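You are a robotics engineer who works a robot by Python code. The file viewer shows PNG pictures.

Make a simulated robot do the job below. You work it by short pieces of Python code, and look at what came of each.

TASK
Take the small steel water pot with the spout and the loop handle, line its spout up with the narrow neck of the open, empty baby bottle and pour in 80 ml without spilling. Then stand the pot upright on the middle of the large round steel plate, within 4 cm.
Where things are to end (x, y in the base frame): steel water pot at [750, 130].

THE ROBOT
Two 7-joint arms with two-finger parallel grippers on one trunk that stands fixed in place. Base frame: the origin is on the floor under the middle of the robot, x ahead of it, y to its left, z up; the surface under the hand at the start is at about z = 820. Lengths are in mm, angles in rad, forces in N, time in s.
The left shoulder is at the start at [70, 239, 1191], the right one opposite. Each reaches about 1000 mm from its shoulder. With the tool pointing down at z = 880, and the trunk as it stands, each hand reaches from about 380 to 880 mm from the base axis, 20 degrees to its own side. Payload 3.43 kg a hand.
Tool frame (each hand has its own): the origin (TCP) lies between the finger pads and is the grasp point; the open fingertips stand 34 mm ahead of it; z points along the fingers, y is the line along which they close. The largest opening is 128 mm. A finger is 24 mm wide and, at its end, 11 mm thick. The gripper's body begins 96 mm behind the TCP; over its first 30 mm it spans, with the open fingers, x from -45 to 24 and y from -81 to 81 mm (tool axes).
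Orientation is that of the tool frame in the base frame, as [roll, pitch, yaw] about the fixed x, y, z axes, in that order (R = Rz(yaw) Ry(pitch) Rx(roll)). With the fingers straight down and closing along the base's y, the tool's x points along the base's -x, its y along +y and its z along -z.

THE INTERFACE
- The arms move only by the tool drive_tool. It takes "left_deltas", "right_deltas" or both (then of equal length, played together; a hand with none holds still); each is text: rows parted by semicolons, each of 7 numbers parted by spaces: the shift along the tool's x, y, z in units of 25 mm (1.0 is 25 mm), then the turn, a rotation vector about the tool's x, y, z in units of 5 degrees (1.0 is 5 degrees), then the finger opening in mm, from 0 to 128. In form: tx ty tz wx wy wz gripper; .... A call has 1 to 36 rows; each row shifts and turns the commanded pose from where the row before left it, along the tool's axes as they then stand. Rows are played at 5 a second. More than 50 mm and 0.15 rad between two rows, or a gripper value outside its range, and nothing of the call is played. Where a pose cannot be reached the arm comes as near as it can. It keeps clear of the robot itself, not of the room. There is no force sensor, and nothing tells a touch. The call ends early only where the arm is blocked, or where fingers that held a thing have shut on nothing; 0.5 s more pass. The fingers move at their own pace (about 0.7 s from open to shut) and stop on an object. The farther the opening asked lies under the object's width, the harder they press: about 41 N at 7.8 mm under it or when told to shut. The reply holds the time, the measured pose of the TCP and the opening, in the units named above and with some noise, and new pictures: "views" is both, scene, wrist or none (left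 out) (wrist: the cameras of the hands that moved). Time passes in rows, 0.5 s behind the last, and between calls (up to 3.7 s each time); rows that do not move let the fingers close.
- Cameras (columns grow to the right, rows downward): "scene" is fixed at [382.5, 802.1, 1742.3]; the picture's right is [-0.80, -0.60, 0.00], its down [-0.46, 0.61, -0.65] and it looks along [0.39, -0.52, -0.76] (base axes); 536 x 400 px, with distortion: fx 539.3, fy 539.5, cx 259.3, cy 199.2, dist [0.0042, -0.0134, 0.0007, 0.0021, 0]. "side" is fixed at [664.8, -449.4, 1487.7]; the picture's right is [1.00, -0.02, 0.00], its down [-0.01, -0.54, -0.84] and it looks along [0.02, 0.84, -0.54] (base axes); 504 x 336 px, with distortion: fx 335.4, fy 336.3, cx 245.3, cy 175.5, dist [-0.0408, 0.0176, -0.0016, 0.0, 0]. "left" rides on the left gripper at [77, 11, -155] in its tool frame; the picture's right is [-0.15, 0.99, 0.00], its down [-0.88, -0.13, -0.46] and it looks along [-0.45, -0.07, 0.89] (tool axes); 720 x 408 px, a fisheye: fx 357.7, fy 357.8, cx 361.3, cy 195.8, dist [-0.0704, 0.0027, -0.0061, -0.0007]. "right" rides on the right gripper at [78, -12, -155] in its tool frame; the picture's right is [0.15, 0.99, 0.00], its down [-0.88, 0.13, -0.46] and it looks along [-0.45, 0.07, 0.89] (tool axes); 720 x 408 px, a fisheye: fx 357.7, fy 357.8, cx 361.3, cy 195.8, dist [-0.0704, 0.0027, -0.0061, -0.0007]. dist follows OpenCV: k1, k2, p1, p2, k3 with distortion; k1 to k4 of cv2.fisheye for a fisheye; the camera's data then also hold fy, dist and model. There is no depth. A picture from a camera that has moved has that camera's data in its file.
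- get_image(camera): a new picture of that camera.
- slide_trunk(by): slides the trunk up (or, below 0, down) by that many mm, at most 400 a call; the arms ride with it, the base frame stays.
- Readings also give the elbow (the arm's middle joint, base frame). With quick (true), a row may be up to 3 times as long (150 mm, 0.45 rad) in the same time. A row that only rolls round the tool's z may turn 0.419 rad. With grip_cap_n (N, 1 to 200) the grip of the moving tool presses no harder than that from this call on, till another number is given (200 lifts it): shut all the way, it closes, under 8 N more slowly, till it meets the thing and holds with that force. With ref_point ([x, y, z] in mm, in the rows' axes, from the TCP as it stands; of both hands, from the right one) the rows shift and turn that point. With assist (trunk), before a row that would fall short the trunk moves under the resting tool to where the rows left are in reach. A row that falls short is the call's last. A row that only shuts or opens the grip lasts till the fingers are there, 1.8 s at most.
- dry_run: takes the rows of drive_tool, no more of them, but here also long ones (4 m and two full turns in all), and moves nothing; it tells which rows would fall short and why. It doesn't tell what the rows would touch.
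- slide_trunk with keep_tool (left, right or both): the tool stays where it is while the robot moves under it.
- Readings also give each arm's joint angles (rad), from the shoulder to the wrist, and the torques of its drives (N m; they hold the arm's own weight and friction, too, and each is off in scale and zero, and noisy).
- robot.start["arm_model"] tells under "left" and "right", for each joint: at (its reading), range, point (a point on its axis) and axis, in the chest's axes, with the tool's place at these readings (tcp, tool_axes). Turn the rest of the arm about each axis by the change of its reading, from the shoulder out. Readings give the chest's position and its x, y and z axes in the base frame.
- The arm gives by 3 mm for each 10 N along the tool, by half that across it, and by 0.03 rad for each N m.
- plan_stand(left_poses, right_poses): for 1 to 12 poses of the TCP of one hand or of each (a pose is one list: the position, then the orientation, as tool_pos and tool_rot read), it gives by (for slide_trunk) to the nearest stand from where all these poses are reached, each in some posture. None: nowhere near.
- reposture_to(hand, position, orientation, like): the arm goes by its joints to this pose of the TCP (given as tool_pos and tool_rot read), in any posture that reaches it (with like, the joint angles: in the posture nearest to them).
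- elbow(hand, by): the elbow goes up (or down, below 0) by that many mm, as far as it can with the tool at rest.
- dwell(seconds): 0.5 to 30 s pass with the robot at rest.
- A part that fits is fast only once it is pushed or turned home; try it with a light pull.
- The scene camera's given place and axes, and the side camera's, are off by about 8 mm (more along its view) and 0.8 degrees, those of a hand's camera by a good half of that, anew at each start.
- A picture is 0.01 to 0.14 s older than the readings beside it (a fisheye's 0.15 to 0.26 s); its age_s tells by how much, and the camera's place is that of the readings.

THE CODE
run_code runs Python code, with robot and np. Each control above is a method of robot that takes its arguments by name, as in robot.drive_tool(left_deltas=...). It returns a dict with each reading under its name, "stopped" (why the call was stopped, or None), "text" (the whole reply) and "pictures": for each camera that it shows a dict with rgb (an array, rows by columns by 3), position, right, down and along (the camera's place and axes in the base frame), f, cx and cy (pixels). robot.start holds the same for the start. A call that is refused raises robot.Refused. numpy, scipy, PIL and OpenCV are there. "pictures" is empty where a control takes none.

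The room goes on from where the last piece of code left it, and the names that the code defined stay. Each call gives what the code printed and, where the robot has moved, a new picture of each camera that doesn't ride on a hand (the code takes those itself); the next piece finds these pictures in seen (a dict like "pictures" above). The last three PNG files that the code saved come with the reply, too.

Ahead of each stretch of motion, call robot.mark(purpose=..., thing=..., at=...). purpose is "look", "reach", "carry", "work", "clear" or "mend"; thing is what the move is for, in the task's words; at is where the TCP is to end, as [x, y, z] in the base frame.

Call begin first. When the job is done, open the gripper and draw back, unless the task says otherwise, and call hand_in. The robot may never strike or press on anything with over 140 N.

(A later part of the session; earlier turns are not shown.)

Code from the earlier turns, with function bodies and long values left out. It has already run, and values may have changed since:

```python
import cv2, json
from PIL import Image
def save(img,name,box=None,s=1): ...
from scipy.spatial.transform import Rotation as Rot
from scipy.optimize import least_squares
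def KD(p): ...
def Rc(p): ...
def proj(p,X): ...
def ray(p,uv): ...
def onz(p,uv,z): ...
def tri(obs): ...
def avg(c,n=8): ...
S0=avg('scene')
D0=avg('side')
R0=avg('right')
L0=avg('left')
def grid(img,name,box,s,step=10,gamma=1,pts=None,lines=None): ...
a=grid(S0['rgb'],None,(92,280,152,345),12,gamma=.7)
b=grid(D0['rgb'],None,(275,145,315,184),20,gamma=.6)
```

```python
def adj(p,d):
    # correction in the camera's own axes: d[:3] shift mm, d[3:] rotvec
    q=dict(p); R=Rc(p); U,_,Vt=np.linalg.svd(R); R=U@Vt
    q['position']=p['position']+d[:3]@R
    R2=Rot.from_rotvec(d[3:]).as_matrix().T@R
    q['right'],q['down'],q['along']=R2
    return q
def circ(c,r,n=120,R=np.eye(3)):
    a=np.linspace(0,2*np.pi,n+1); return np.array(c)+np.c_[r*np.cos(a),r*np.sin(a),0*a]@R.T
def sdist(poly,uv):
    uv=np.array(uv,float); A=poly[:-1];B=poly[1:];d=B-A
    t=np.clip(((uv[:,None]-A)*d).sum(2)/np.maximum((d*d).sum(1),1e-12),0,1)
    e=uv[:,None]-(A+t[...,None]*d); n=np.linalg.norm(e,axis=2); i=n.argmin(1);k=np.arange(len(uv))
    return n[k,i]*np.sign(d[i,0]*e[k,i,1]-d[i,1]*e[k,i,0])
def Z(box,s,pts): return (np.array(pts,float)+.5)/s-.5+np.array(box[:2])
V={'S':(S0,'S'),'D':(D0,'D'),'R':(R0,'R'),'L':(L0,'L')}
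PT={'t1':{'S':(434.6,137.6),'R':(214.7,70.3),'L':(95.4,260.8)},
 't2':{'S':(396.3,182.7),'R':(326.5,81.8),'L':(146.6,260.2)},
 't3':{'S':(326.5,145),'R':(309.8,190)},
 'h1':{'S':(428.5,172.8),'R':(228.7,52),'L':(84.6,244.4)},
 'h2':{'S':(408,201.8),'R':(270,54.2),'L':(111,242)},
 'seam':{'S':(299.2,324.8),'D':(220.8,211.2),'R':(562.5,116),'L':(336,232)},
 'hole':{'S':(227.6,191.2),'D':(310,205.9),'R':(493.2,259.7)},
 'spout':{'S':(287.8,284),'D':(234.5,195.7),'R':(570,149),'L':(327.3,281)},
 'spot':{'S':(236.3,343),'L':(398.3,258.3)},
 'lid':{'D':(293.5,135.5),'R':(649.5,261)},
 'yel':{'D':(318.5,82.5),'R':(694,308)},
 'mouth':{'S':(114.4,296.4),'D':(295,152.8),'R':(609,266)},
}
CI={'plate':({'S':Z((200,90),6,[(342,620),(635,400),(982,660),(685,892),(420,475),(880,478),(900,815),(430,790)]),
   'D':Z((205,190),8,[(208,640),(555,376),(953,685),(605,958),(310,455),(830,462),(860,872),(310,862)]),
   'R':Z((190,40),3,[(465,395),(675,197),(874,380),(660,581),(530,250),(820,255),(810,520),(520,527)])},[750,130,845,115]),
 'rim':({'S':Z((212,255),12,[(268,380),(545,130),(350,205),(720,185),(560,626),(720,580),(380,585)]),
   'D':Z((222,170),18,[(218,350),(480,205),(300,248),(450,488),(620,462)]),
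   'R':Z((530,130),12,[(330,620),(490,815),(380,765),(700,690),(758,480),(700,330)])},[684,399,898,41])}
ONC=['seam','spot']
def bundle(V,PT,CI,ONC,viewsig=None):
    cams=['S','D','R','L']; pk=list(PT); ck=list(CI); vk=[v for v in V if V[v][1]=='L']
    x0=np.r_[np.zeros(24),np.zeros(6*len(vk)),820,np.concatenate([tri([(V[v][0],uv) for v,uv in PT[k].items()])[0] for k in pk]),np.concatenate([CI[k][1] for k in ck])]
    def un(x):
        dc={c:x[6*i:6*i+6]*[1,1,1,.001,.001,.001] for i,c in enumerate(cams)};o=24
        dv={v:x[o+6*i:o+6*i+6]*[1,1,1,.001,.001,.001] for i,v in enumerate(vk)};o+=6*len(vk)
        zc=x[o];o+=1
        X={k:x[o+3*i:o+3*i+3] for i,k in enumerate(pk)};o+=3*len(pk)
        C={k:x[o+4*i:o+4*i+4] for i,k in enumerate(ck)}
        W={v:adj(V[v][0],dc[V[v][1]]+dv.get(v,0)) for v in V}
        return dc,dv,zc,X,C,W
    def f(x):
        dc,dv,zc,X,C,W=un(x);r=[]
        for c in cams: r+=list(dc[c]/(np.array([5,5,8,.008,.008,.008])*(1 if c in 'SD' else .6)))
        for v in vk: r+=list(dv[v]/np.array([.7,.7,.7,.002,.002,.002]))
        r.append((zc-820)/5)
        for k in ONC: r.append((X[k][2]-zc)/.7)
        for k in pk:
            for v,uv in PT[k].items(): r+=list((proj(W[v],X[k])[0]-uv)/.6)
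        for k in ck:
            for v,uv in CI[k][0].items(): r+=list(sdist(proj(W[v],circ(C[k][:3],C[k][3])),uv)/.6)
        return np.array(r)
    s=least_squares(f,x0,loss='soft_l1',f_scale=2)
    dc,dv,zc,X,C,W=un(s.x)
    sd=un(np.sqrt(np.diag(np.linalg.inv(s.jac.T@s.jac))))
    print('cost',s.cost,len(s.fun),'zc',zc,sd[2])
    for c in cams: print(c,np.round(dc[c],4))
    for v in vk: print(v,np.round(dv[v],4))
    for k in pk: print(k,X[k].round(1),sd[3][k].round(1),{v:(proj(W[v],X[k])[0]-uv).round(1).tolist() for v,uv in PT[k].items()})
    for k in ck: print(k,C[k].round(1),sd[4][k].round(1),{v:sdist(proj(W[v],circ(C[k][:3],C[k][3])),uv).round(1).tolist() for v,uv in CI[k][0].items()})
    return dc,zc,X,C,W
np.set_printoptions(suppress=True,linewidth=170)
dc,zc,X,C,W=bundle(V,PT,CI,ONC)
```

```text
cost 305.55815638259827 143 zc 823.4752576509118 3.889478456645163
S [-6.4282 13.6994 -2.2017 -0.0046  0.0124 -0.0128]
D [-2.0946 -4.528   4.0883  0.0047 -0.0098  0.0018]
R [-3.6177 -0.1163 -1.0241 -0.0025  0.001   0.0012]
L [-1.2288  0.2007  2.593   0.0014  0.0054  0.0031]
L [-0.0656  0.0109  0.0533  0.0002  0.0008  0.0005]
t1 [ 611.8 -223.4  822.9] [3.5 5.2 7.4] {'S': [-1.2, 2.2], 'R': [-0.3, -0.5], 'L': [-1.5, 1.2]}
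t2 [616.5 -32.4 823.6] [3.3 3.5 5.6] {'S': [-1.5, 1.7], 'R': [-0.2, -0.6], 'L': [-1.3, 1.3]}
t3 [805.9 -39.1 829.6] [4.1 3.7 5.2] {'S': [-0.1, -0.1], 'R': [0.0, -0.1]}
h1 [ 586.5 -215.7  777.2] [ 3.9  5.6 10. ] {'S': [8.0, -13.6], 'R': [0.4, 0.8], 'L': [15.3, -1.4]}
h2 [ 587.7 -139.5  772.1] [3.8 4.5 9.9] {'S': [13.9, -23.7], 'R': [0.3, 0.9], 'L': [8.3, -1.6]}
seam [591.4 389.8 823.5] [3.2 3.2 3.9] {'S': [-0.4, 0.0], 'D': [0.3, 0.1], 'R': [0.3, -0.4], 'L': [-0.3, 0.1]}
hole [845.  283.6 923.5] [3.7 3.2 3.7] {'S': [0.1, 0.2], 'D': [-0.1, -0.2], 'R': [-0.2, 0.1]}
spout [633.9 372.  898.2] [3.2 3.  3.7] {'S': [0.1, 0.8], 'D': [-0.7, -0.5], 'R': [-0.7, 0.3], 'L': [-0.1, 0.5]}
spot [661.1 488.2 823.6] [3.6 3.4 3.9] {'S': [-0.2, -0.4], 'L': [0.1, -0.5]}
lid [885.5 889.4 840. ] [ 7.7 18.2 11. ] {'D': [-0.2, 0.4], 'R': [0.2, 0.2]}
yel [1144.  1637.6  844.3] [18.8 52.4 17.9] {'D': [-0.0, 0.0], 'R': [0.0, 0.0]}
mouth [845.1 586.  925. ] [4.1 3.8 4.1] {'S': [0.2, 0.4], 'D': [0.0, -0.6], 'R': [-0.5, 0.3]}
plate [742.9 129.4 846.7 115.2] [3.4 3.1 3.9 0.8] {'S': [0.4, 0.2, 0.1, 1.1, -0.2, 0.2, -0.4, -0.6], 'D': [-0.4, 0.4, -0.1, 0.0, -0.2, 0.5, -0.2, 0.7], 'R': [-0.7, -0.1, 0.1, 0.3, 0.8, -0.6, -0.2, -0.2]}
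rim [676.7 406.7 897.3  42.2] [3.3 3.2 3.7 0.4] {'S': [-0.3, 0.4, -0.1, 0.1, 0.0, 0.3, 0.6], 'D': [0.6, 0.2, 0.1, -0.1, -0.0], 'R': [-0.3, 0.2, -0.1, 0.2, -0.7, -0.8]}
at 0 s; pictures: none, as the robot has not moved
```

```python
PT.pop('h1');PT.pop('h2')
dc,zc,X,C,W=bundle(V,PT,CI,ONC)
AM=robot.start['arm_model']['left']
q0=np.array(AM['at']);AX=np.array(AM['axis']);AX/=np.linalg.norm(AX,axis=1)[:,None];PTS=np.array(AM['point']);RNG=np.array(AM['range'])
CH=np.array(robot.start['chest position']);CA=np.array(robot.start['chest axes']).T
def fk(q,dz=0,full=False):
    R=np.eye(3);t=np.zeros(3);J=[]
    for i in range(7):
        J.append(CH+[0,0,dz]+CA@(R@PTS[i]+t))
        Ri=cv2.Rodrigues(AX[i]*(q[i]-q0[i]))[0]
        t=t+R@(PTS[i]-Ri@PTS[i]);R=R@Ri
    p=CH+[0,0,dz]+CA@(R@np.array(AM['tcp'])+t);Rt=CA@R@np.array(AM['tool_axes']).T
    return (p,Rt,np.array(J)) if full else (p,Rt)
def ik(p,R,qi,dz=0,w=1.):
    def f(q):
        a,b=fk(q,dz);return np.r_[a-p,200*Rot.from_matrix(b@R.T).as_rotvec(),w*(q-qi)]
    s=least_squares(f,np.clip(qi,RNG[:,0]+.04,RNG[:,1]-.04),bounds=(RNG[:,0]+.03,RNG[:,1]-.03))
    return s.x,np.linalg.norm(s.fun[:6])
print(fk(q0,full=True))
```

```text
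cost 20.060757518155423 131 zc 821.9313796574012 3.6997229314374085
S [-0.2764  8.4325  1.7833 -0.0092  0.0059 -0.0072]
D [-1.3331 -3.4668  2.9779  0.0037 -0.0081  0.0035]
R [-3.5102  0.7348  0.8594 -0.0011 -0.0017  0.0044]
L [ 0.5565  0.1176 -0.437   0.0002  0.0007 -0.0017]
L [ 0.0302  0.0064 -0.0093  0.      0.0001 -0.0003]
t1 [ 612.3 -221.4  825.8] [3.3 4.8 5.8] {'S': [0.2, 0.0], 'R': [0.1, 0.2], 'L': [0.0, -0.1]}
t2 [617.4 -32.5 825.1] [3.1 3.4 4.6] {'S': [-0.2, 0.0], 'R': [-0.0, -0.2], 'L': [-0.0, 0.2]}
t3 [809.  -40.9 823.3] [4.  3.6 5. ] {'S': [-0.1, -0.1], 'R': [0.0, -0.1]}
seam [593.8 388.7 821.9] [3.1 3.  3.7] {'S': [-0.1, -0.2], 'D': [0.3, 0.0], 'R': [0.1, -0.4], 'L': [0.1, 0.1]}
hole [847.1 282.1 921.5] [3.6 3.1 3.6] {'S': [0.0, 0.2], 'D': [-0.2, -0.2], 'R': [-0.2, 0.1]}
spout [636.3 370.8 897.2] [3.1 2.9 3.5] {'S': [0.1, 0.5], 'D': [-0.7, -0.7], 'R': [-0.7, 0.4], 'L': [-0.1, 0.2]}
spot [663.7 487.5 822. ] [3.4 3.2 3.7] {'S': [-0.2, -0.2], 'L': [0.0, -0.3]}
lid [888.7 884.9 839.2] [ 7.5 18.  10.8] {'D': [-0.2, 0.4], 'R': [0.2, 0.2]}
yel [1146.7 1622.6  845.1] [18.4 51.2 17.6] {'D': [-0.0, 0.1], 'R': [0.1, 0.0]}
mouth [848.2 583.7 923.5] [4.  3.6 4. ] {'S': [0.3, 0.5], 'D': [0.1, -0.7], 'R': [-0.5, 0.4]}
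plate [745.  128.9 843.4 115.4] [3.3 3.  3.8 0.7] {'S': [0.3, 0.0, -0.2, 0.9, -0.2, -0.3, -0.5, -0.9], 'D': [-0.2, 0.5, 0.0, -0.0, 0.0, 0.6, -0.2, 0.7], 'R': [-0.5, 0.1, 0.1, 0.3, 1.0, -0.5, -0.3, -0.1]}
rim [679.1 405.4 895.8  42.1] [3.1 3.  3.5 0.4] {'S': [-0.3, 0.3, -0.1, 0.1, 0.0, 0.4, 0.5], 'D': [0.6, 0.1, 0.1, -0.0, 0.1], 'R': [-0.4, 0.2, -0.1, 0.2, -0.7, -0.8]}
(array([ 351.14528,  462.56751, 1171.91463]), array([[-1.00001856, -0.001192  ,  0.0026    ],
       [-0.00121102,  1.00000475,  0.0006    ],
       [-0.00259772,  0.00060384, -1.00002331]]), array([[  69.80288,  164.10171, 1191.38226],
       [  69.8032 ,  240.3019 , 1191.33748],
       [  58.75552,  359.19234, 1238.7476 ],
       [  63.34976,  634.82642, 1361.4109 ],
       [ 165.53456,  595.67677, 1387.65866],
       [ 350.50048,  462.41591, 1407.92025],
       [ 350.72448,  462.41141, 1352.91878]]))
at 0 s; pictures: none, as the robot has not moved
```

```python
def oncyl(p,uv,c,r,far=True):
    d=ray(p,uv);o=p['position'][:2]-np.array(c[:2]);a=d[:2]@d[:2];b=o@d[:2];k=o@o-r*r
    t=(-b+(1 if far else -1)*np.sqrt(max(b*b-a*k,0)))/a
    return p['position']+t*d
pc=C['rim'][:3]
for v,uv in [('S',(257,279.3)),('S',(257,283.3)),('S',(257,286.5)),('D',(247,193)),('R',(580,163)),('R',(568,183)),('L',(353,296)),('L',(353,292))]:
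    print(v,uv,[oncyl(W[v],uv,pc,r)[2].round(1) for r in (36,39.5,45)])
for v,uv in [('S',(257,317)),('S',(257,320.5)),('S',(257,326.3)),('D',(247,206.3)),('D',(247,209)),('D',(247,212.3)),('L',(353,265.5)),('L',(353,260)),('L',(353,252.5))]:
    print('near',v,uv,[oncyl(W[v],uv,pc,r,False)[2].round(1) for r in (36,40,46)])
prof=[(822,36),(830,42),(840,45.5),(849,46.5),(856,40),(895.8,42)]
bprof=[(823,26),(840,27.5),(875,25),(898,27.5),(910,19),(923.5,18.5)]
bc=X['mouth']
ims=[]
for v,box,s in [('S',(212,255,300,335),8),('D',(222,175,277,215),16),('R',(530,130,610,210),8)]:
    ims.append(grid(V[v][0]['rgb'],None,box,s,gamma=.6,lines=[proj(W[v],circ([pc[0],pc[1],z],r)) for z,r in prof]))
Image.fromarray(np.hstack(ims)).save('a.png')
ims=[]
for v,box,s in [('S',(92,280,152,345),12),('D',(275,145,315,184),20)]:
    ims.append(grid(V[v][0]['rgb'],None,box,s,gamma=.6,lines=[proj(W[v],circ([bc[0],bc[1],z],r)) for z,r in bprof]))
Image.fromarray(np.hstack(ims)).save('b.png')
```

```text
S (257, 279.3) [np.float64(858.4), np.float64(852.7), np.float64(843.7)]
S (257, 283.3) [np.float64(844.0), np.float64(838.1), np.float64(829.0)]
S (257, 286.5) [np.float64(832.2), np.float64(826.3), np.float64(817.0)]
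D (247, 193) [np.float64(853.4), np.float64(850.9), np.float64(847.0)]
R (580, 163) [np.float64(855.0), np.float64(850.0), np.float64(842.4)]
R (568, 183) [np.float64(856.2), np.float64(851.5), np.float64(844.3)]
L (353, 296) [np.float64(853.1), np.float64(849.4), np.float64(843.5)]
L (353, 292) [np.float64(842.2), np.float64(838.4), np.float64(832.4)]
near S (257, 317) [np.float64(846.4), np.float64(854.1), np.float64(865.6)]
near S (257, 320.5) [np.float64(832.9), np.float64(840.7), np.float64(852.3)]
near S (257, 326.3) [np.float64(809.8), np.float64(817.8), np.float64(829.7)]
near D (247, 206.3) [np.float64(854.9), np.float64(858.0), np.float64(862.7)]
near D (247, 209) [np.float64(844.4), np.float64(847.5), np.float64(852.3)]
near D (247, 212.3) [np.float64(831.4), np.float64(834.6), np.float64(839.5)]
near L (353, 265.5) [np.float64(854.2), np.float64(859.3), np.float64(866.9)]
near L (353, 260) [np.float64(838.9), np.float64(844.1), np.float64(852.0)]
near L (353, 252.5) [np.float64(816.9), np.float64(822.4), np.float64(830.7)]
at 0 s; pictures: b.png
```

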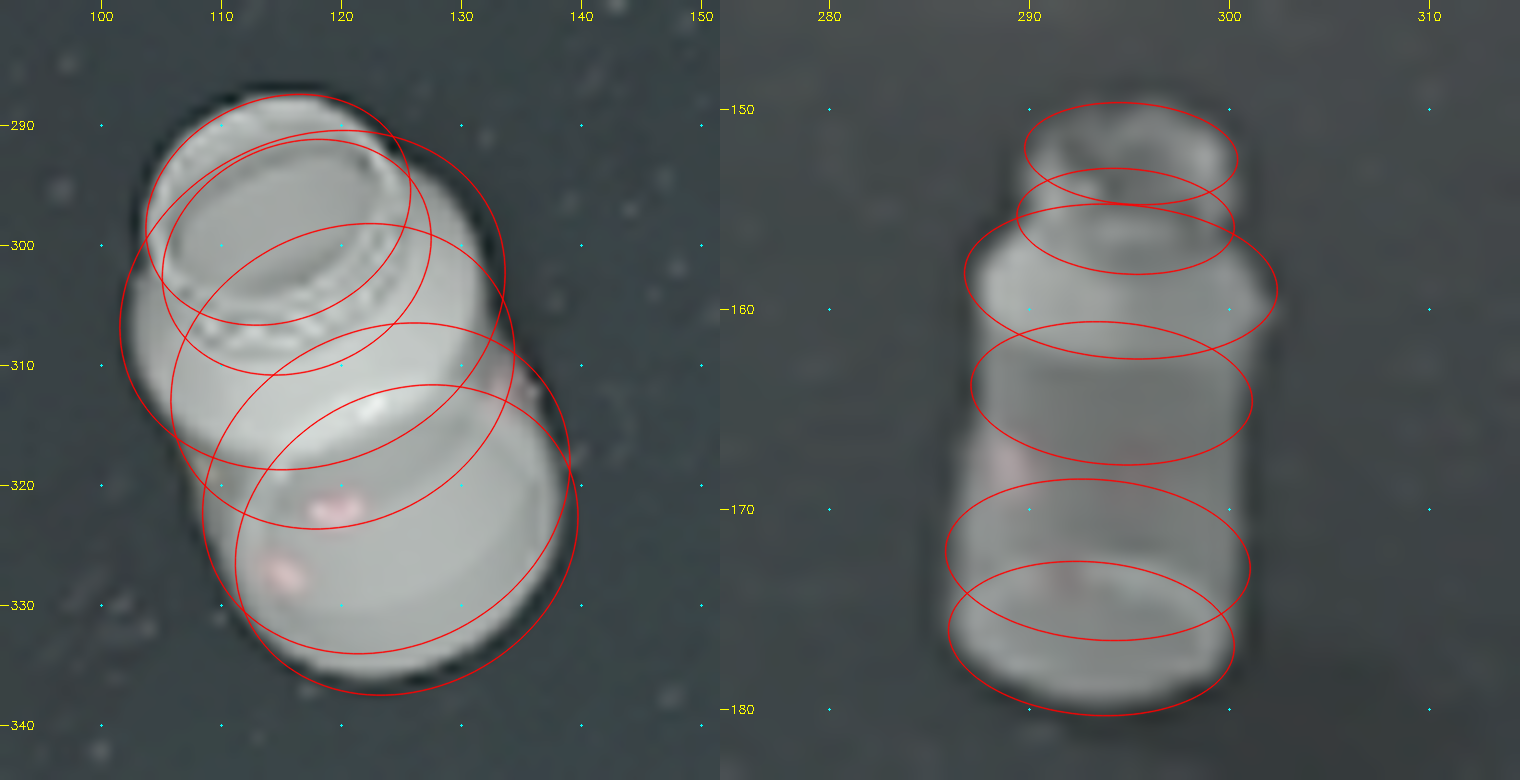

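View /workdir/runs/start0/a.png

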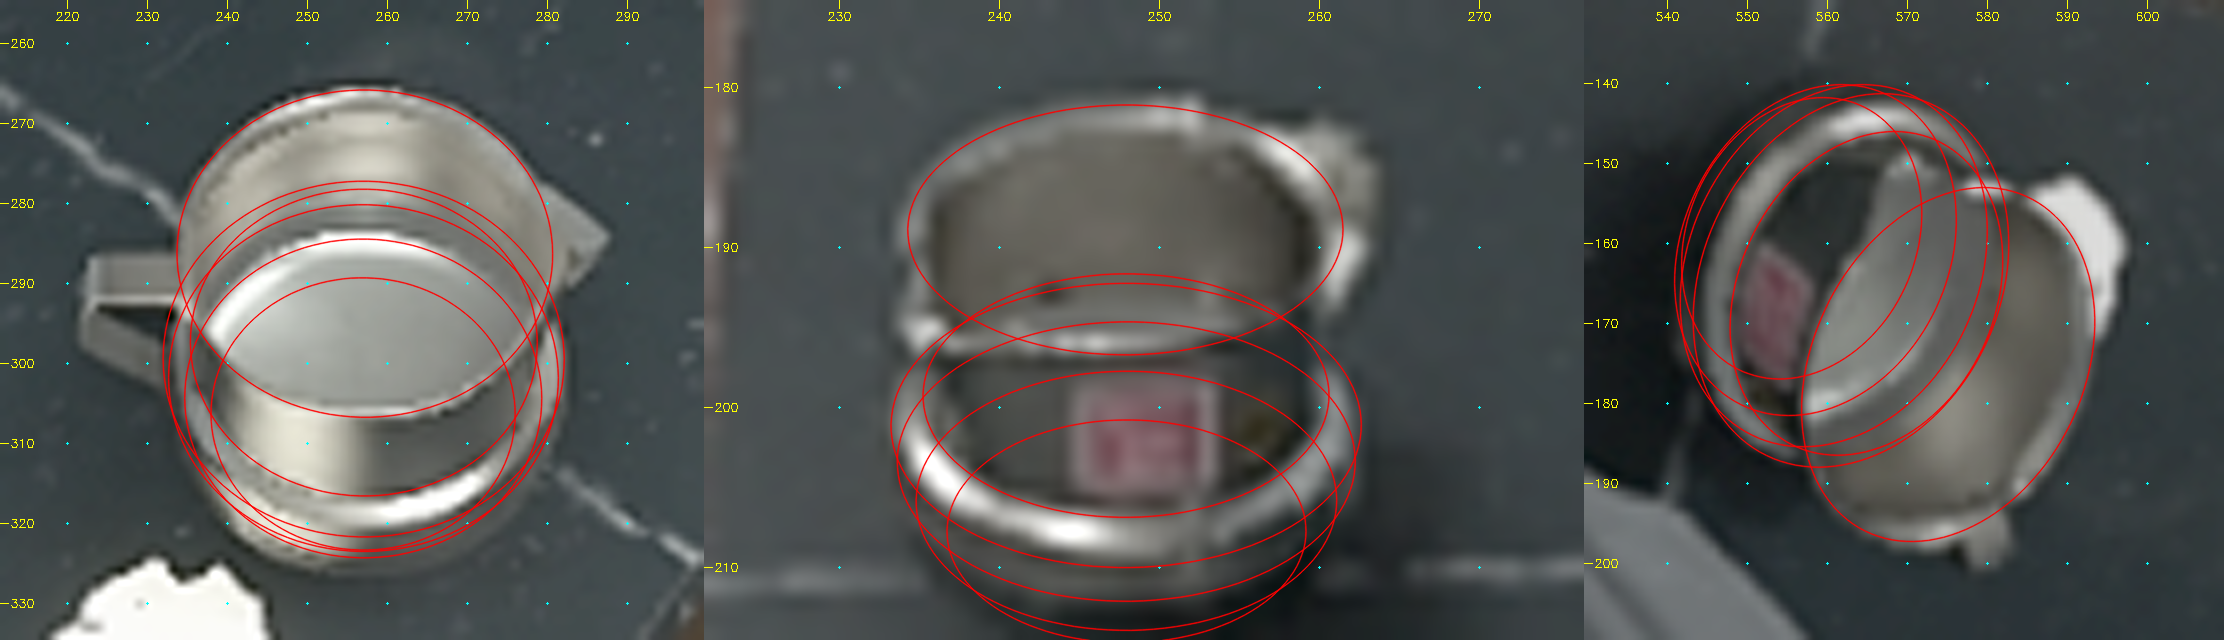

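```python
Rz=lambda a:Rot.from_euler('z',a,degrees=True).as_matrix()
Ry=lambda a:Rot.from_euler('y',a,degrees=True).as_matrix()
Rx=lambda a:Rot.from_euler('x',a,degrees=True).as_matrix()
def vox(hp,rp):
    g=np.mgrid[-47:47.1:1,-47:47.1:1,0.25:75:.5].reshape(3,-1).T
    return g[(np.hypot(g[:,0],g[:,1])<np.interp(g[:,2],hp,rp))&(g[:,2]>hp[0])&(g[:,2]<hp[-1])]
G=vox([1,4,10,26,32,70,74],[38,42,44.5,45,38.5,39,41])
def Vret(t,lip=(55,74),G=G):
    u=np.array([-np.sin(np.radians(t)),0,np.cos(np.radians(t))]);return (G@u<u[0]*lip[0]+u[2]*lip[1]).sum()*.5/1000
print([(t,round(Vret(t)),round(Vret(t,(41,74)))) for t in range(25,100,5)])
print([(h,round((G[:,2]<h).sum()/2000)) for h in (15,20,25,30,35)])
# pot frame: origin bottom centre, x spout, z up
def grasp(phi,lam,h=24,zc_=19):
    R=Rz(-phi)@Ry(lam)@Rx(180); return np.array([0,0,h])-zc_*R[:,2],R
LIP=np.array([55,0,74.5])
def potpose(lip,az,t):
    R=Rz(az)@Ry(t);return np.array(lip)-R@LIP,R
def tool(pp,g): return pp[0]+pp[1]@g[0],pp[1]@g[1]
pot0=(np.array([679.1,405.4,822]),Rz(219));M=X['mouth'].copy()
for phi,lam,az in [(30,15,215),(30,20,215),(25,25,215)]:
  for dz in (0,-100):
    g=grasp(phi,lam);q=q0.copy();print('---',phi,lam,az,dz)
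    s=Rz(az)[:,0]
    seq=[('pre',(pot0[0]+[0,0,130],pot0[1])),('grasp',pot0),('lift',(pot0[0]+[30,30,120],pot0[1])),('over',potpose(M+[0,0,85]+40*s,az,25))]+[('t%d'%t,potpose(M+[0,0,h]-7*s,az,t)) for t,h in [(30,50),(35,20),(45,10),(60,10),(75,10),(90,10)]]+[('plate',(np.array([746,129,824]),Rz(200)))]
    for n,pp in seq:
        p,R=tool(pp,g);q,e=ik(p,R,q,dz);J=fk(q,dz,True)[2]
        print(n,p.round(),q.round(2),round(e,1),'wd',round(np.linalg.norm(J[5]-J[1])),'elb',J[3].round(),'wr',J[5].round())
```

```text
52  1.52  1.95 -0.85  0.65] 0.0 wd 603 elb [ 354.  515. 1361.] wr [ 644.  425. 1212.]
over [ 863.  597. 1001.] [-1.12  2.54  0.28  0.99  2.16 -0.42  0.22] 13.5 wd 706 elb [ 405.  477. 1318.] wr [ 710.  538. 1185.]
t30 [902. 624. 971.] [-1.12  2.54  0.18  1.05  1.93 -0.21  0.48] 56.3 wd 697 elb [ 404.  479. 1317.] wr [ 693.  550. 1155.]
t35 [902. 624. 946.] [-1.12  2.54  0.15  1.12  1.28 -0.16  1.14] 65.8 wd 684 elb [ 404.  480. 1316.] wr [ 679.  545. 1131.]
t45 [901. 623. 947.] [-1.12  2.54  0.13  1.19  0.49 -0.24  1.9 ] 64.6 wd 673 elb [ 403.  481. 1316.] wr [ 668.  537. 1114.]
t60 [896. 620. 961.] [-1.12  2.54  0.12  1.27  0.12 -0.47  2.22] 64.2 wd 657 elb [ 403.  481. 1316.] wr [ 654.  526. 1093.]
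t75 [889. 615. 974.] [-1.12  2.54  0.1   1.35 -0.03 -0.71  2.31] 74.8 wd 641 elb [ 403.  482. 1316.] wr [ 636.  516. 1073.]
t90 [879. 608. 984.] [-1.12  2.54  0.07  1.42 -0.12 -0.93  2.34] 93.8 wd 625 elb [ 402.  482. 1315.] wr [ 617.  510. 1056.]
plate [741. 130. 866.] [-1.12  2.54  0.71  1.82  1.49 -0.48  1.03] 118.8 wd 526 elb [ 409.  467. 1327.] wr [ 592.  259. 1133.]
--- 30 15 215 -100
pre [674. 405. 994.] [-0.71  2.45  0.48  1.61  2.06 -0.97  0.66] 0.0 wd 581 elb [ 312.  503. 1329.] wr [ 614.  395. 1222.]
grasp [674. 405. 864.] [-0.9   2.45  0.42  1.67  1.9  -0.73  0.8 ] 0.0 wd 566 elb [ 354.  502. 1280.] wr [ 614.  395. 1092.]
lift [704. 435. 984.] [-0.8   2.43  0.52  1.47  2.07 -1.    0.56] 0.0 wd 615 elb [ 329.  507. 1306.] wr [ 644.  425. 1212.]
over [ 863.  597. 1001.] [-1.1   2.49  0.61  0.82  2.01 -0.76  0.12] 0.0 wd 728 elb [ 395.  487. 1225.] wr [ 727.  539. 1185.]
t30 [902. 624. 971.] [-1.12  2.54  0.36  0.83  2.18 -0.47  0.11] 22.7 wd 727 elb [ 406.  475. 1219.] wr [ 725.  553. 1137.]
t35 [902. 624. 946.] [-1.12  2.54  0.29  0.93  1.95 -0.33  0.37] 22.3 wd 715 elb [ 405.  477. 1218.] wr [ 715.  547. 1103.]
t45 [901. 623. 947.] [-1.12  2.54  0.27  1.02  1.17 -0.26  1.13] 13.9 wd 701 elb [ 405.  477. 1218.] wr [ 706.  536. 1075.]
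t60 [896. 620. 961.] [-1.12  2.54  0.23  1.15  0.29 -0.48  1.97] 9.0 wd 680 elb [ 405.  478. 1217.] wr [ 688.  519. 1037.]
t75 [889. 615. 974.] [-1.12  2.54  0.18  1.26  0.01 -0.76  2.21] 19.6 wd 660 elb [ 404.  479. 1217.] wr [ 665.  510. 1004.]
t90 [879. 608. 984.] [-1.12  2.54  0.14  1.34 -0.11 -1.01  2.28] 39.5 wd 644 elb [ 403.  481. 1216.] wr [645. 507. 981.]
plate [741. 130. 866.] [-1.12  2.54  0.91  1.75  1.63 -0.72  0.92] 78.2 wd 544 elb [ 409.  463. 1232.] wr [ 614.  228. 1101.]
--- 30 20 215 0
pre [673. 404. 994.] [-0.84  2.4   0.45  1.75  1.74 -0.74  0.93] 0.0 wd 545 elb [ 331.  518. 1388.] wr [ 593.  392. 1216.]
grasp [673. 404. 864.] [-1.09  2.43  0.44  1.71  1.47 -0.57  1.16] 0.0 wd 555 elb [ 379.  510. 1319.] wr [ 593.  392. 1086.]
lift [703. 434. 984.] [-0.94  2.35  0.56  1.6   1.76 -0.8   0.79] 0.0 wd 582 elb [ 340.  532. 1354.] wr [ 623.  422. 1206.]
over [ 861.  597. 1000.] [-1.12  2.54  0.25  1.02  2.1  -0.32  0.3 ] 5.2 wd 701 elb [ 405.  478. 1318.] wr [ 704.  539. 1172.]
t30 [900. 624. 970.] [-1.12  2.54  0.16  1.08  1.63 -0.14  0.79] 51.6 wd 692 elb [ 404.  480. 1316.] wr [ 686.  552. 1145.]
t35 [901. 624. 945.] [-1.12  2.54  0.12  1.15  0.7  -0.15  1.72] 63.7 wd 679 elb [ 403.  481. 1316.] wr [ 672.  547. 1122.]
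t45 [900. 624. 945.] [-1.12  2.54  0.11  1.21  0.19 -0.28  2.2 ] 65.8 wd 668 elb [ 403.  481. 1316.] wr [ 661.  539. 1105.]
t60 [895. 621. 960.] [-1.12  2.54  0.09  1.29 -0.02 -0.52  2.35] 69.4 wd 653 elb [ 403.  482. 1316.] wr [ 646.  529. 1085.]
t75 [888. 616. 973.] [-1.12  2.54  0.07  1.36 -0.11 -0.75  2.39] 82.7 wd 638 elb [ 402.  482. 1315.] wr [ 629.  521. 1067.]
t90 [879. 609. 983.] [-1.12  2.54  0.05  1.43 -0.18 -0.97  2.39] 103.1 wd 624 elb [ 402.  483. 1315.] wr [ 611.  516. 1052.]
plate [740. 130. 866.] [-1.12  2.54  0.69  1.84  1.35 -0.46  1.15] 112.9 wd 520 elb [ 409.  467. 1327.] wr [ 585.  259. 1128.]
--- 30 20 215 -100
pre [673. 404. 994.] [-0.67  2.42  0.47  1.7   1.94 -0.89  0.77] 0.0 wd 559 elb [ 299.  513. 1332.] wr [ 593.  392. 1216.]
grasp [673. 404. 864.] [-0.87  2.43  0.4   1.75  1.71 -0.66  0.97] 0.0 wd 545 elb [ 344.  510. 1282.] wr [ 593.  392. 1086.]
lift [703. 434. 984.] [-0.77  2.39  0.53  1.56  1.94 -0.93  0.66] 0.0 wd 593 elb [ 315.  521. 1305.] wr [ 623.  422. 1206.]
over [ 861.  597. 1000.] [-1.07  2.43  0.6   0.95  1.87 -0.64  0.25] 0.0 wd 711 elb [ 378.  505. 1230.] wr [ 710.  540. 1171.]
t30 [900. 624. 970.] [-1.12  2.54  0.32  0.85  2.18 -0.37  0.13] 13.6 wd 724 elb [ 406.  476. 1219.] wr [ 721.  556. 1125.]
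t35 [901. 624. 945.] [-1.12  2.54  0.25  0.96  1.79 -0.23  0.55] 15.8 wd 710 elb [ 405.  478. 1218.] wr [ 709.  550. 1089.]
t45 [900. 624. 945.] [-1.12  2.54  0.22  1.06  0.68 -0.24  1.64] 11.5 wd 695 elb [ 405.  478. 1217.] wr [ 697.  539. 1058.]
t60 [895. 621. 960.] [-1.12  2.54  0.18  1.18  0.08 -0.53  2.2 ] 12.7 wd 674 elb [ 404.  479. 1217.] wr [ 677.  526. 1023.]
t75 [888. 616. 973.] [-1.12  2.54  0.14  1.27 -0.09 -0.81  2.32] 26.9 wd 656 elb [ 403.  481. 1216.] wr [657. 519. 995.]
t90 [879. 609. 983.] [-1.12  2.54  0.1   1.34 -0.19 -1.05  2.35] 48.5 wd 642 elb [ 403.  482. 1216.] wr [638. 516. 976.]
plate [740. 130. 866.] [-1.12  2.54  0.9   1.78  1.52 -0.69  1.01] 70.1 wd 536 elb [ 409.  463. 1232.] wr [ 606.  225. 1094.]
--- 25 25 215 0
pre [671. 403. 993.] [-0.84  2.37  0.48  1.83  1.51 -0.76  1.21] 0.0 wd 524 elb [ 326.  528. 1382.] wr [ 575.  379. 1207.]
grasp [671. 403. 863.] [-1.12  2.38  0.51  1.78  1.19 -0.65  1.46] 0.0 wd 536 elb [ 371.  525. 1305.] wr [ 575.  379. 1077.]
lift [701. 433. 983.] [-0.95  2.31  0.6   1.69  1.54 -0.81  1.06] 0.0 wd 561 elb [ 332.  543. 1346.] wr [ 605.  409. 1197.]
over [860. 596. 999.] [-1.12  2.53  0.25  1.08  1.65 -0.25  0.82] 0.0 wd 691 elb [ 403.  481. 1317.] wr [ 695.  532. 1154.]
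t30 [899. 624. 969.] [-1.12  2.54  0.14  1.12  0.87 -0.14  1.64] 49.5 wd 685 elb [ 403.  480. 1316.] wr [ 679.  548. 1133.]
t35 [900. 624. 944.] [-1.12  2.54  0.11  1.19  0.31 -0.21  2.19] 64.5 wd 673 elb [ 403.  481. 1316.] wr [ 665.  543. 1111.]
t45 [899. 623. 944.] [-1.12  2.54  0.09  1.25  0.06 -0.36  2.41] 70.4 wd 661 elb [ 403.  482. 1316.] wr [ 653.  537. 1095.]
t60 [895. 621. 958.] [-1.12  2.54  0.08  1.32 -0.07 -0.59  2.48] 78.4 wd 648 elb [ 402.  482. 1315.] wr [ 638.  528. 1078.]
t75 [888. 616. 971.] [-1.12  2.54  0.06  1.38 -0.15 -0.81  2.5 ] 94.4 wd 634 elb [ 402.  483. 1315.] wr [ 622.  522. 1062.]
t90 [879. 610. 981.] [-1.12  2.54  0.03  1.44 -0.21 -1.02  2.48] 116.3 wd 621 elb [ 402.  483. 1315.] wr [ 607.  519. 1048.]
plate [738. 130. 865.] [-1.12  2.54  0.69  1.87  1.17 -0.46  1.39] 111.5 wd 512 elb [ 409.  467. 1327.] wr [ 576.  256. 1123.]
--- 25 25 215 -100
pre [671. 403. 993.] [-0.65  2.41  0.45  1.78  1.77 -0.85  1.01] 0.0 wd 536 elb [ 293.  515. 1335.] wr [ 575.  379. 1207.]
grasp [671. 403. 863.] [-0.88  2.41  0.43  1.83  1.46 -0.68  1.28] 0.0 wd 524 elb [ 340.  518. 1277.] wr [ 575.  379. 1077.]
lift [701. 433. 983.] [-0.76  2.36  0.55  1.65  1.76 -0.9   0.9 ] 0.0 wd 571 elb [ 307.  531. 1301.] wr [ 605.  409. 1197.]
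over [860. 596. 999.] [-1.04  2.4   0.58  1.07  1.63 -0.55  0.56] 0.0 wd 693 elb [ 367.  517. 1233.] wr [ 695.  532. 1154.]
t30 [899. 624. 969.] [-1.12  2.54  0.29  0.9   1.93 -0.28  0.48] 6.3 wd 718 elb [ 405.  477. 1218.] wr [ 716.  551. 1109.]
t35 [900. 624. 944.] [-1.12  2.54  0.23  1.01  1.15 -0.19  1.28] 12.3 wd 702 elb [ 405.  478. 1217.] wr [ 702.  545. 1071.]
t45 [899. 623. 944.] [-1.12  2.54  0.19  1.11  0.29 -0.33  2.11] 13.6 wd 686 elb [ 404.  479. 1217.] wr [ 687.  536. 1041.]
t60 [895. 621. 958.] [-1.12  2.54  0.16  1.22 -0.02 -0.63  2.38] 21.3 wd 667 elb [ 404.  480. 1216.] wr [ 668.  526. 1010.]
t75 [888. 616. 971.] [-1.12  2.54  0.12  1.29 -0.14 -0.88  2.45] 38.8 wd 652 elb [ 403.  481. 1216.] wr [649. 521. 988.]
t90 [879. 610. 981.] [-1.12  2.54  0.08  1.35 -0.22 -1.1   2.45] 61.9 wd 640 elb [ 403.  482. 1216.] wr [633. 520. 971.]
plate [738. 130. 865.] [-1.12  2.54  0.89  1.82  1.36 -0.69  1.22] 67.1 wd 525 elb [ 409.  463. 1232.] wr [ 594.  220. 1088.]
at 0 s; pictures: none, as the robot has not moved
```

```python
print([(t,round(Vret(t)),round(Vret(t,(41,74)))) for t in range(25,100,5)])
print([(h,round((G[:,2]<h).sum()/2000)) for h in (15,20,25,30,35)])
phi,lam,az=30,15,215
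g=grasp(phi,lam);s=Rz(az)[:,0]
seq=[('pre',(pot0[0]+[0,0,130],pot0[1])),('grasp',pot0),('lift',(pot0[0]+[30,30,120],pot0[1])),('over',potpose(M+[0,0,85]+40*s,az,25))]+[('t%d'%t,potpose(M+[0,0,h]-7*s,az,t)) for t,h in [(30,50),(35,20),(45,10),(60,10),(75,10),(90,10)]]+[('plate',(np.array([746,129,824]),Rz(200)))]
for qi in ([1.2,.9,1.2,1.6,1.3,-1.2,1.],[1.2,.9,-1.2,1.6,1.3,-1.2,1.],[1.8,.9,-1.8,1.6,1.6,-1.2,1.]):
    q=np.array(qi);print('---')
    for n,pp in seq:
        p,R=tool(pp,g);q,e=ik(p,R,q,0);J=fk(q,0,True)[2]
        if n=='pre': qpre=q.copy()
        print(n,p.round(),q.round(2),round(e,1),'wd',round(np.linalg.norm(J[5]-J[1])),'elb',J[3].round(),'wr',J[5].round())
    for a in np.linspace(0,1,7):
        p,R,J=fk(q0+(qpre-q0)*a,0,True);print('   ',p.round(),R[:,2].round(2),J[3].round())
pose6=lambda p,R:[float(v) for v in np.r_[p,Rot.from_matrix(R).as_euler('xyz')]]
print(robot.plan_stand(left_poses=[pose6(*tool(pp,g)) for n,pp in seq])['text'])
```

```text
[(25, 261, 292), (30, 228, 270), (35, 190, 242), (40, 150, 210), (45, 113, 175), (50, 82, 142), (55, 57, 113), (60, 38, 88), (65, 22, 66), (70, 11, 48), (75, 4, 31), (80, 0, 18), (85, 0, 8), (90, 0, 2), (95, 0, 0)]
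[(15, 82), (20, 113), (25, 145), (30, 174), (35, 198)]
---
pre [674. 405. 994.] [ 1.    0.75 -0.53  1.67  0.96 -1.98  0.63] 0.0 wd 566 elb [ 358.  521. 1040.] wr [ 614.  395. 1222.]
grasp [674. 405. 864.] [ 0.79  0.75 -0.57  1.64  0.86 -1.74  0.6 ] 0.0 wd 574 elb [320. 520. 982.] wr [ 614.  395. 1092.]
lift [704. 435. 984.] [ 1.03  0.75 -0.55  1.52  0.92 -1.9   0.51] 0.0 wd 603 elb [ 364.  519. 1048.] wr [ 644.  425. 1212.]
over [ 863.  597. 1001.] [ 1.24  0.69 -0.67  0.87  0.68 -1.24  0.01] 0.0 wd 722 elb [ 402.  498. 1103.] wr [ 727.  539. 1185.]
t30 [902. 624. 971.] [ 1.3   0.59 -0.69  0.54  0.65 -0.97 -0.12] 0.0 wd 755 elb [ 430.  463. 1116.] wr [ 753.  557. 1142.]
t35 [902. 624. 946.] [ 1.19  0.63 -0.69  0.67  0.59 -0.89 -0.02] 0.0 wd 745 elb [ 412.  476. 1082.] wr [ 742.  549. 1103.]
t45 [901. 623. 947.] [ 1.07  0.68 -0.67  0.86  0.41 -0.79  0.17] 0.0 wd 724 elb [ 385.  493. 1047.] wr [ 720.  534. 1070.]
t60 [896. 620. 961.] [ 0.91  0.68 -0.56  1.01  0.02 -0.65  0.41] 0.0 wd 703 elb [ 359.  497. 1004.] wr [ 695.  517. 1030.]
t75 [889. 615. 974.] [ 0.78  0.6  -0.35  1.04 -0.51 -0.48  0.66] 0.0 wd 697 elb [344. 473. 956.] wr [680. 506. 982.]
t90 [879. 608. 984.] [ 0.77  0.62 -0.5   0.97 -1.26 -0.52  1.44] 0.0 wd 708 elb [338. 477. 953.] wr [675. 502. 931.]
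plate [741. 130. 866.] [ 0.85  0.09 -0.42  1.41  0.37 -1.91  0.27] 0.0 wd 627 elb [412. 266. 933.] wr [ 681.  140. 1094.]
    [ 351.  463. 1172.] [ 0.  0. -1.] [  63.  635. 1361.]
    [ 389.  510. 1140.] [ 0.11 -0.04 -0.99] [  72.  661. 1279.]
    [ 434.  538. 1097.] [ 0.17 -0.07 -0.98] [ 103.  669. 1199.]
    [ 487.  542. 1052.] [ 0.21 -0.08 -0.97] [ 152.  658. 1130.]
    [ 549.  519. 1015.] [ 0.22 -0.07 -0.97] [ 216.  628. 1078.]
    [613. 472. 994.] [ 0.23 -0.03 -0.97] [ 287.  582. 1048.]
    [674. 405. 994.] [ 0.26  0.04 -0.97] [ 358.  521. 1040.]
---
pre [674. 405. 994.] [ 1.41  0.97 -1.25  1.67  1.31 -1.59  0.81] 0.0 wd 566 elb [ 336.  577. 1160.] wr [ 614.  395. 1222.]
grasp [674. 405. 864.] [ 1.22  0.96 -1.32  1.64  1.18 -1.37  0.83] 0.0 wd 574 elb [ 327.  574. 1107.] wr [ 614.  395. 1092.]
lift [704. 435. 984.] [ 1.41  0.95 -1.26  1.52  1.3  -1.55  0.69] 0.0 wd 603 elb [ 343.  570. 1157.] wr [ 644.  425. 1212.]
over [ 863.  597. 1001.] [ 1.46  0.8  -1.32  0.87  1.08 -1.05  0.19] 0.0 wd 722 elb [ 390.  526. 1164.] wr [ 727.  539. 1185.]
t30 [902. 624. 971.] [ 1.43  0.66 -1.3   0.54  1.1  -0.85  0.01] 0.0 wd 755 elb [ 424.  480. 1150.] wr [ 753.  557. 1142.]
t35 [902. 624. 946.] [ 1.36  0.71 -1.33  0.67  0.97 -0.75  0.18] 0.0 wd 745 elb [ 408.  497. 1128.] wr [ 742.  549. 1103.]
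t45 [901. 623. 947.] [ 1.28  0.78 -1.3   0.86  0.64 -0.67  0.48] 0.0 wd 724 elb [ 384.  520. 1106.] wr [ 720.  534. 1070.]
t60 [896. 620. 961.] [ 1.13  0.82 -1.16  1.01  0.08 -0.64  0.85] 0.0 wd 703 elb [ 360.  533. 1069.] wr [ 695.  517. 1030.]
t75 [889. 615. 974.] [ 1.    0.8  -1.06  1.04 -0.48 -0.65  1.22] 0.0 wd 697 elb [ 346.  529. 1034.] wr [680. 506. 982.]
t90 [879. 608. 984.] [ 0.97  0.77 -1.11  0.97 -0.97 -0.76  1.64] 0.0 wd 708 elb [ 348.  518. 1017.] wr [675. 502. 931.]
plate [741. 130. 866.] [ 1.04  0.33 -0.89  1.41  0.81 -1.7   0.59] 0.0 wd 627 elb [437. 354. 999.] wr [ 681.  140. 1094.]
    [ 351.  463. 1172.] [ 0.  0. -1.] [  63.  635. 1361.]
    [ 383.  503. 1133.] [ 0.09 -0.1  -0.99] [  61.  659. 1289.]
    [ 426.  522. 1084.] [ 0.14 -0.16 -0.98] [  86.  669. 1222.]
    [ 480.  515. 1037.] [ 0.16 -0.19 -0.97] [ 134.  665. 1169.]
    [ 543.  487. 1002.] [ 0.18 -0.18 -0.97] [ 198.  647. 1139.]
    [609. 447. 986.] [ 0.2  -0.1  -0.98] [ 269.  617. 1136.]
    [674. 405. 994.] [ 0.26  0.04 -0.97] [ 336.  577. 1160.]
---
pre [674. 405. 994.] [ 1.83  0.97 -1.87  1.67  1.51 -1.3   0.86] 0.0 wd 566 elb [ 330.  577. 1250.] wr [ 614.  395. 1222.]
grasp [674. 405. 864.] [ 1.63  0.95 -1.93  1.64  1.37 -1.09  0.92] 0.0 wd 574 elb [ 344.  571. 1196.] wr [ 614.  395. 1092.]
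lift [704. 435. 984.] [ 1.79  0.95 -1.86  1.52  1.53 -1.27  0.73] 0.0 wd 603 elb [ 340.  571. 1242.] wr [ 644.  425. 1212.]
over [ 863.  597. 1001.] [ 1.68  0.8  -1.86  0.87  1.4  -0.87  0.26] 0.0 wd 722 elb [ 391.  525. 1217.] wr [ 727.  539. 1185.]
t30 [902. 624. 971.] [ 1.56  0.67 -1.8   0.54  1.47 -0.72  0.06] 0.0 wd 755 elb [ 426.  480. 1179.] wr [ 753.  557. 1142.]
t35 [902. 624. 946.] [ 1.53  0.71 -1.86  0.67  1.3  -0.6   0.29] 0.0 wd 745 elb [ 414.  497. 1168.] wr [ 742.  549. 1103.]
t45 [901. 623. 947.] [ 1.48  0.79 -1.8   0.86  0.79 -0.55  0.72] 0.0 wd 724 elb [ 393.  521. 1154.] wr [ 720.  534. 1070.]
t60 [896. 620. 961.] [ 1.34  0.85 -1.62  1.01  0.12 -0.62  1.16] 0.0 wd 703 elb [ 370.  539. 1120.] wr [ 695.  517. 1030.]
t75 [889. 615. 974.] [ 1.23  0.85 -1.56  1.04 -0.39 -0.73  1.51] 0.0 wd 697 elb [ 361.  540. 1090.] wr [680. 506. 982.]
t90 [879. 608. 984.] [ 1.17  0.8  -1.59  0.97 -0.77 -0.9   1.81] 0.0 wd 708 elb [ 366.  526. 1067.] wr [675. 502. 931.]
plate [741. 130. 866.] [ 1.21  0.42 -1.22  1.41  1.04 -1.51  0.73] 0.0 wd 627 elb [ 452.  387. 1060.] wr [ 681.  140. 1094.]
    [ 351.  463. 1172.] [ 0.  0. -1.] [  63.  635. 1361.]
    [ 382.  497. 1123.] [ 0.08 -0.16 -0.98] [  55.  659. 1285.]
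    [ 428.  501. 1065.] [ 0.13 -0.27 -0.95] [  84.  669. 1218.]
    [ 488.  477. 1015.] [ 0.15 -0.32 -0.94] [ 140.  664. 1174.]
    [552. 439. 982.] [ 0.15 -0.29 -0.95] [ 211.  645. 1164.]
    [614. 408. 973.] [ 0.18 -0.17 -0.97] [ 279.  615. 1191.]
    [674. 405. 994.] [ 0.26  0.04 -0.97] [ 330.  577. 1250.]
by: None
at 0 s; pictures: scene, side
```

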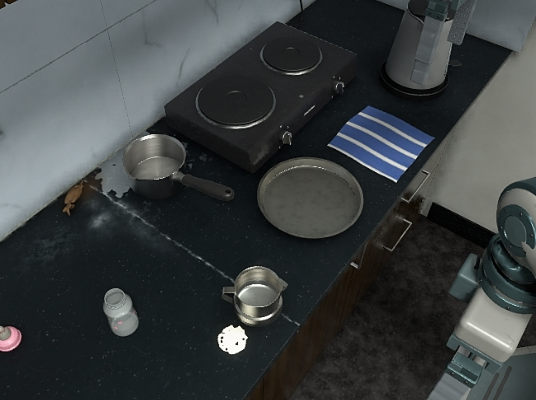

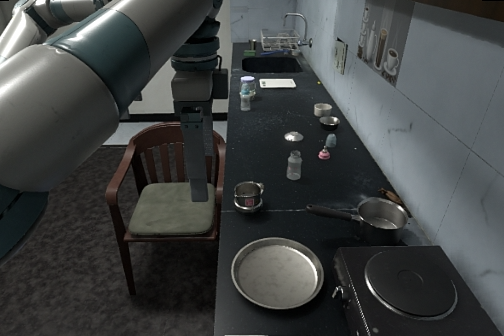

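```python
for phi,lam,az in [(30,15,215),(25,22,215),(30,22,230),(30,25,240)]:
    g=grasp(phi,lam);s=Rz(az)[:,0]
    seq=[('pre',(pot0[0]+[0,0,130],pot0[1])),('grasp',pot0),('over',potpose(M+[0,0,85]+40*s,az,20))]+[('t%d'%t,potpose(M+[0,0,h]-7*s,az,t)) for t,h in [(22,60),(25,50),(30,30),(35,12),(45,10),(60,10),(70,10)]]+[('plate',(np.array([746,129,824]),Rz(200)))]
    out=[];q=np.array([1.6,.97,-1.55,1.67,1.4,-1.45,.83])
    for n,pp in seq:
        p,R=tool(pp,g);q,e=ik(p,R,q,0);J=fk(q,0,True)[2]
        out.append((n,robot.plan_stand(left_poses=[pose6(p,R)])['text'],round(np.linalg.norm(J[5]-J[1])),round(e,1)))
    print(phi,lam,az,out)
```

```text
30 15 215 [('pre', 'by: 0.0', 566, np.float64(0.0)), ('grasp', 'by: 0.0', 574, np.float64(0.0)), ('over', 'by: None', 737, np.float64(0.0)), ('t22', 'by: None', 768, np.float64(7.4)), ('t25', 'by: None', 768, np.float64(1.1)), ('t30', 'by: None', 767, np.float64(8.0)), ('t35', 'by: None', 767, np.float64(17.4)), ('t45', 'by: -100.0', 767, np.float64(38.1)), ('t60', 'by: -100.0', 767, np.float64(63.5)), ('t70', 'by: -100.0', 767, np.float64(66.9)), ('plate', 'by: -100.0', 675, np.float64(81.1))]
25 22 215 [('pre', 'by: 0.0', 536, np.float64(0.0)), ('grasp', 'by: 0.0', 547, np.float64(0.0)), ('over', 'by: 0.0', 712, np.float64(0.0)), ('t22', 'by: None', 754, np.float64(0.0)), ('t25', 'by: None', 747, np.float64(0.0)), ('t30', 'by: None', 738, np.float64(0.0)), ('t35', 'by: -100.0', 730, np.float64(0.0)), ('t45', 'by: -100.0', 715, np.float64(0.0)), ('t60', 'by: -100.0', 703, np.float64(0.0)), ('t70', 'by: -200.0', 704, np.float64(0.0)), ('plate', 'by: 0.0', 600, np.float64(0.0))]
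30 22 230 [('pre', 'by: 0.0', 537, np.float64(0.0)), ('grasp', 'by: 0.0', 547, np.float64(0.0)), ('over', 'by: 0.0', 714, np.float64(0.0)), ('t22', 'by: None', 752, np.float64(0.0)), ('t25', 'by: None', 745, np.float64(0.0)), ('t30', 'by: None', 737, np.float64(0.0)), ('t35', 'by: -100.0', 730, np.float64(0.0)), ('t45', 'by: -100.0', 716, np.float64(0.0)), ('t60', 'by: -100.0', 705, np.float64(0.0)), ('t70', 'by: -200.0', 707, np.float64(0.0)), ('plate', 'by: 0.0', 599, np.float64(0.0))]
30 25 240 [('pre', 'by: 0.0', 524, np.float64(0.0)), ('grasp', 'by: 0.0', 537, np.float64(0.0)), ('over', 'by: 0.0', 709, np.float64(0.0)), ('t22', 'by: None', 743, np.float64(0.0)), ('t25', 'by: None', 738, np.float64(0.0)), ('t30', 'by: -100.0', 732, np.float64(0.0)), ('t35', 'by: -100.0', 728, np.float64(0.0)), ('t45', 'by: -100.0', 718, np.float64(0.0)), ('t60', 'by: -200.0', 714, np.float64(0.0)), ('t70', 'by: -200.0', 718, np.float64(0.0)), ('plate', 'by: 0.0', 588, np.float64(0.0))]
at 0 s; pictures: scene, side
```

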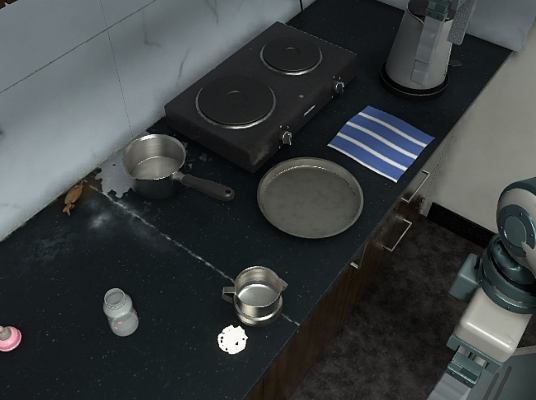

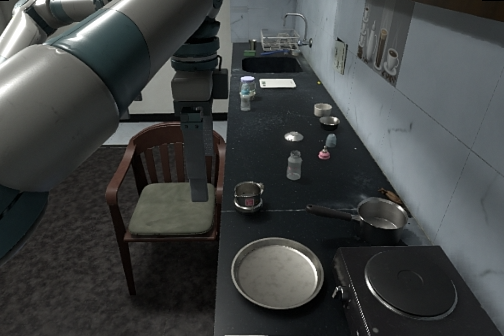

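```python
def cur(r=None):
    r=r or LAST
    return np.array(r['left_tool_pos'],float),Rot.from_euler('xyz',r['left_tool_rot']).as_matrix()
LAST=robot.start
def rows(start,poses,grip):
    out=[];p,R=start
    if np.isscalar(grip): grip=[grip]*len(poses)
    for (p2,R2),w in zip(poses,grip):
        out.append(' '.join('%.4f'%v for v in np.r_[R.T@(p2-p)/25,Rot.from_matrix(R.T@R2).as_rotvec(degrees=True)/5])+' %.1f'%w);p,R=p2,R2
    return '; '.join(out)
phi,lam,az=25,22,215
g=grasp(phi,lam);s=Rz(az)[:,0]
for t,h in [(22,60),(30,30),(45,10),(60,10)]:
    r=robot.dry_run(left_deltas=rows(cur(),[tool(potpose(M+[0,0,h]-7*s,az,t),g)],128));print(t,r['text'])
print(r.keys())
```

```text
22 left hand would fall short: row 1 (row 1: joint 1, 2 at its end (1 is at the shoulder); short by 52.0 mm and 0.052 rad; another posture of the arm reaches the last pose; with assist the robot looks for a place from which the rows are in reach)
30 left hand would fall short: row 1 (row 1: joint 1, 2 at its end (1 is at the shoulder); short by 53.0 mm and 0.07 rad; another posture of the arm reaches the last pose; with assist the robot looks for a place from which the rows are in reach)
45 left hand would fall short: row 1 (row 1: joint 1, 2 at its end (1 is at the shoulder); short by 55.0 mm and 0.105 rad; another posture of the arm reaches the last pose; with assist the robot looks for a place from which the rows are in reach)
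60 left hand would fall short: row 1 (row 1: joint 1, 2 at its end (1 is at the shoulder); short by 61.0 mm and 0.14 rad; another posture of the arm reaches the last pose; with assist the robot looks for a place from which the rows are in reach)
dict_keys(['stopped', 'text', 'left hand would fall short', 'pictures'])
at 0 s; pictures: scene, side
```

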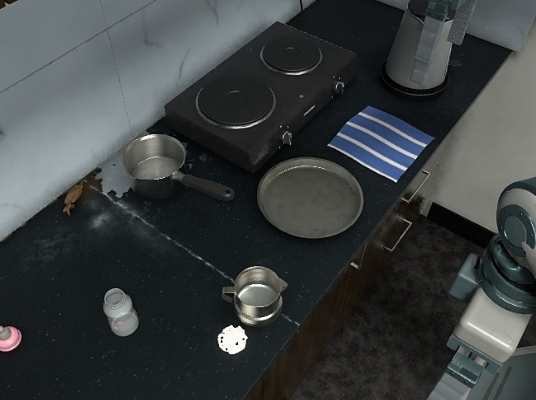

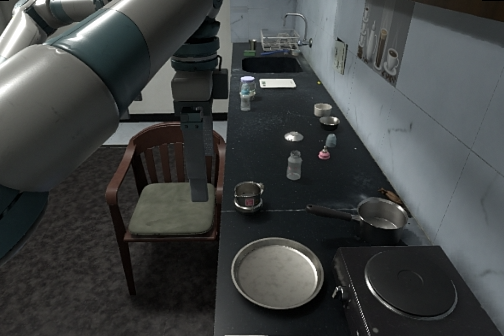

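```python
phi,lam=25,22
g=grasp(phi,lam)
pg,Rg=tool(pot0,g);ppre=pg-125*Rg[:,2]
qpre,e=ik(ppre,Rg,np.array([1.45,.97,-1.45,1.8,1.3,-1.4,.9]));print(ppre,qpre,e)
path=[fk(q0+(qpre-q0)*a)[0].round() for a in np.linspace(0,1,9)];print(path)
assert min(p[2] for p in path)>950
robot.mark(purpose='reach',thing='steel water pot',at=[float(v) for v in pg])
LAST=robot.reposture_to(hand='left',position=pose6(ppre,Rg)[:3],orientation=pose6(ppre,Rg)[3:],like=[float(v) for v in qpre])
print(LAST['text']);print(pose6(ppre,Rg))
L1=avg('left');T1=LAST
grid(L1['rgb'],'a.png',(0,0,720,408),2,step=20,gamma=.7,lines=[proj(L1,circ([pc[0],pc[1],z],r)) for z,r in prof[-1:]]+[proj(L1,circ(M,18))],pts=proj(L1,[X[k] for k in ['seam','spout','spot','hole']]));
```

```text
[626.75899857 392.34992265 979.51447506] [ 1.48119879  1.08663188 -1.43271714  1.95097527  1.21055897 -1.46767798  1.11104447] 0.002462559832667115
[array([ 351.,  463., 1172.]), array([ 368.,  491., 1138.]), array([ 392.,  507., 1100.]), array([ 422.,  509., 1061.]), array([ 458.,  499., 1026.]), array([499., 478., 999.]), array([542., 450., 981.]), array([585., 420., 975.]), array([627., 392., 980.])]
clock: 4.6
left_tool_pos: [626.2, 392.3, 978.8]
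left_tool_rot: [3.141, 0.38, -2.898]
left_gripper_width: 127.9
left_joint angles: [1.454, 1.091, -1.382, 1.967, 1.21, -1.497, 1.11]
left_joint torques: [20.49, 2.21, 7.35, -0.2, -0.17, 0.2, -0.21]
left_elbow: [295.6, 605.5, 1168.2]
right_tool_pos: [602.5, 23.4, 1224.5]
right_tool_rot: [-3.141, -0.003, 3.141]
right_gripper_width: 127.6
right_joint angles: [1.981, 0.152, -1.452, 1.312, -1.215, 1.838, -1.908]
right_joint torques: [27.85, 1.99, 7.88, -2.21, -0.14, -0.15, 0.09]
right_elbow: [460.1, -273.5, 1363.3]
trunk travel left (down, up): [-671.0, 269.0]
chest position: [6.2, 1.2, 1188.4]
chest axes: [[1.0, 0.0, -0.0042], [0.0, 1.0, -0.0017], [0.0042, 0.0017, 1.0]]
[626.7589985658173, 392.3499226456031, 979.5144750576173, 3.1415926535897927, 0.3839724354387526, -2.8972465583105866]
at 5 s; pictures: scene, side, a.png
```

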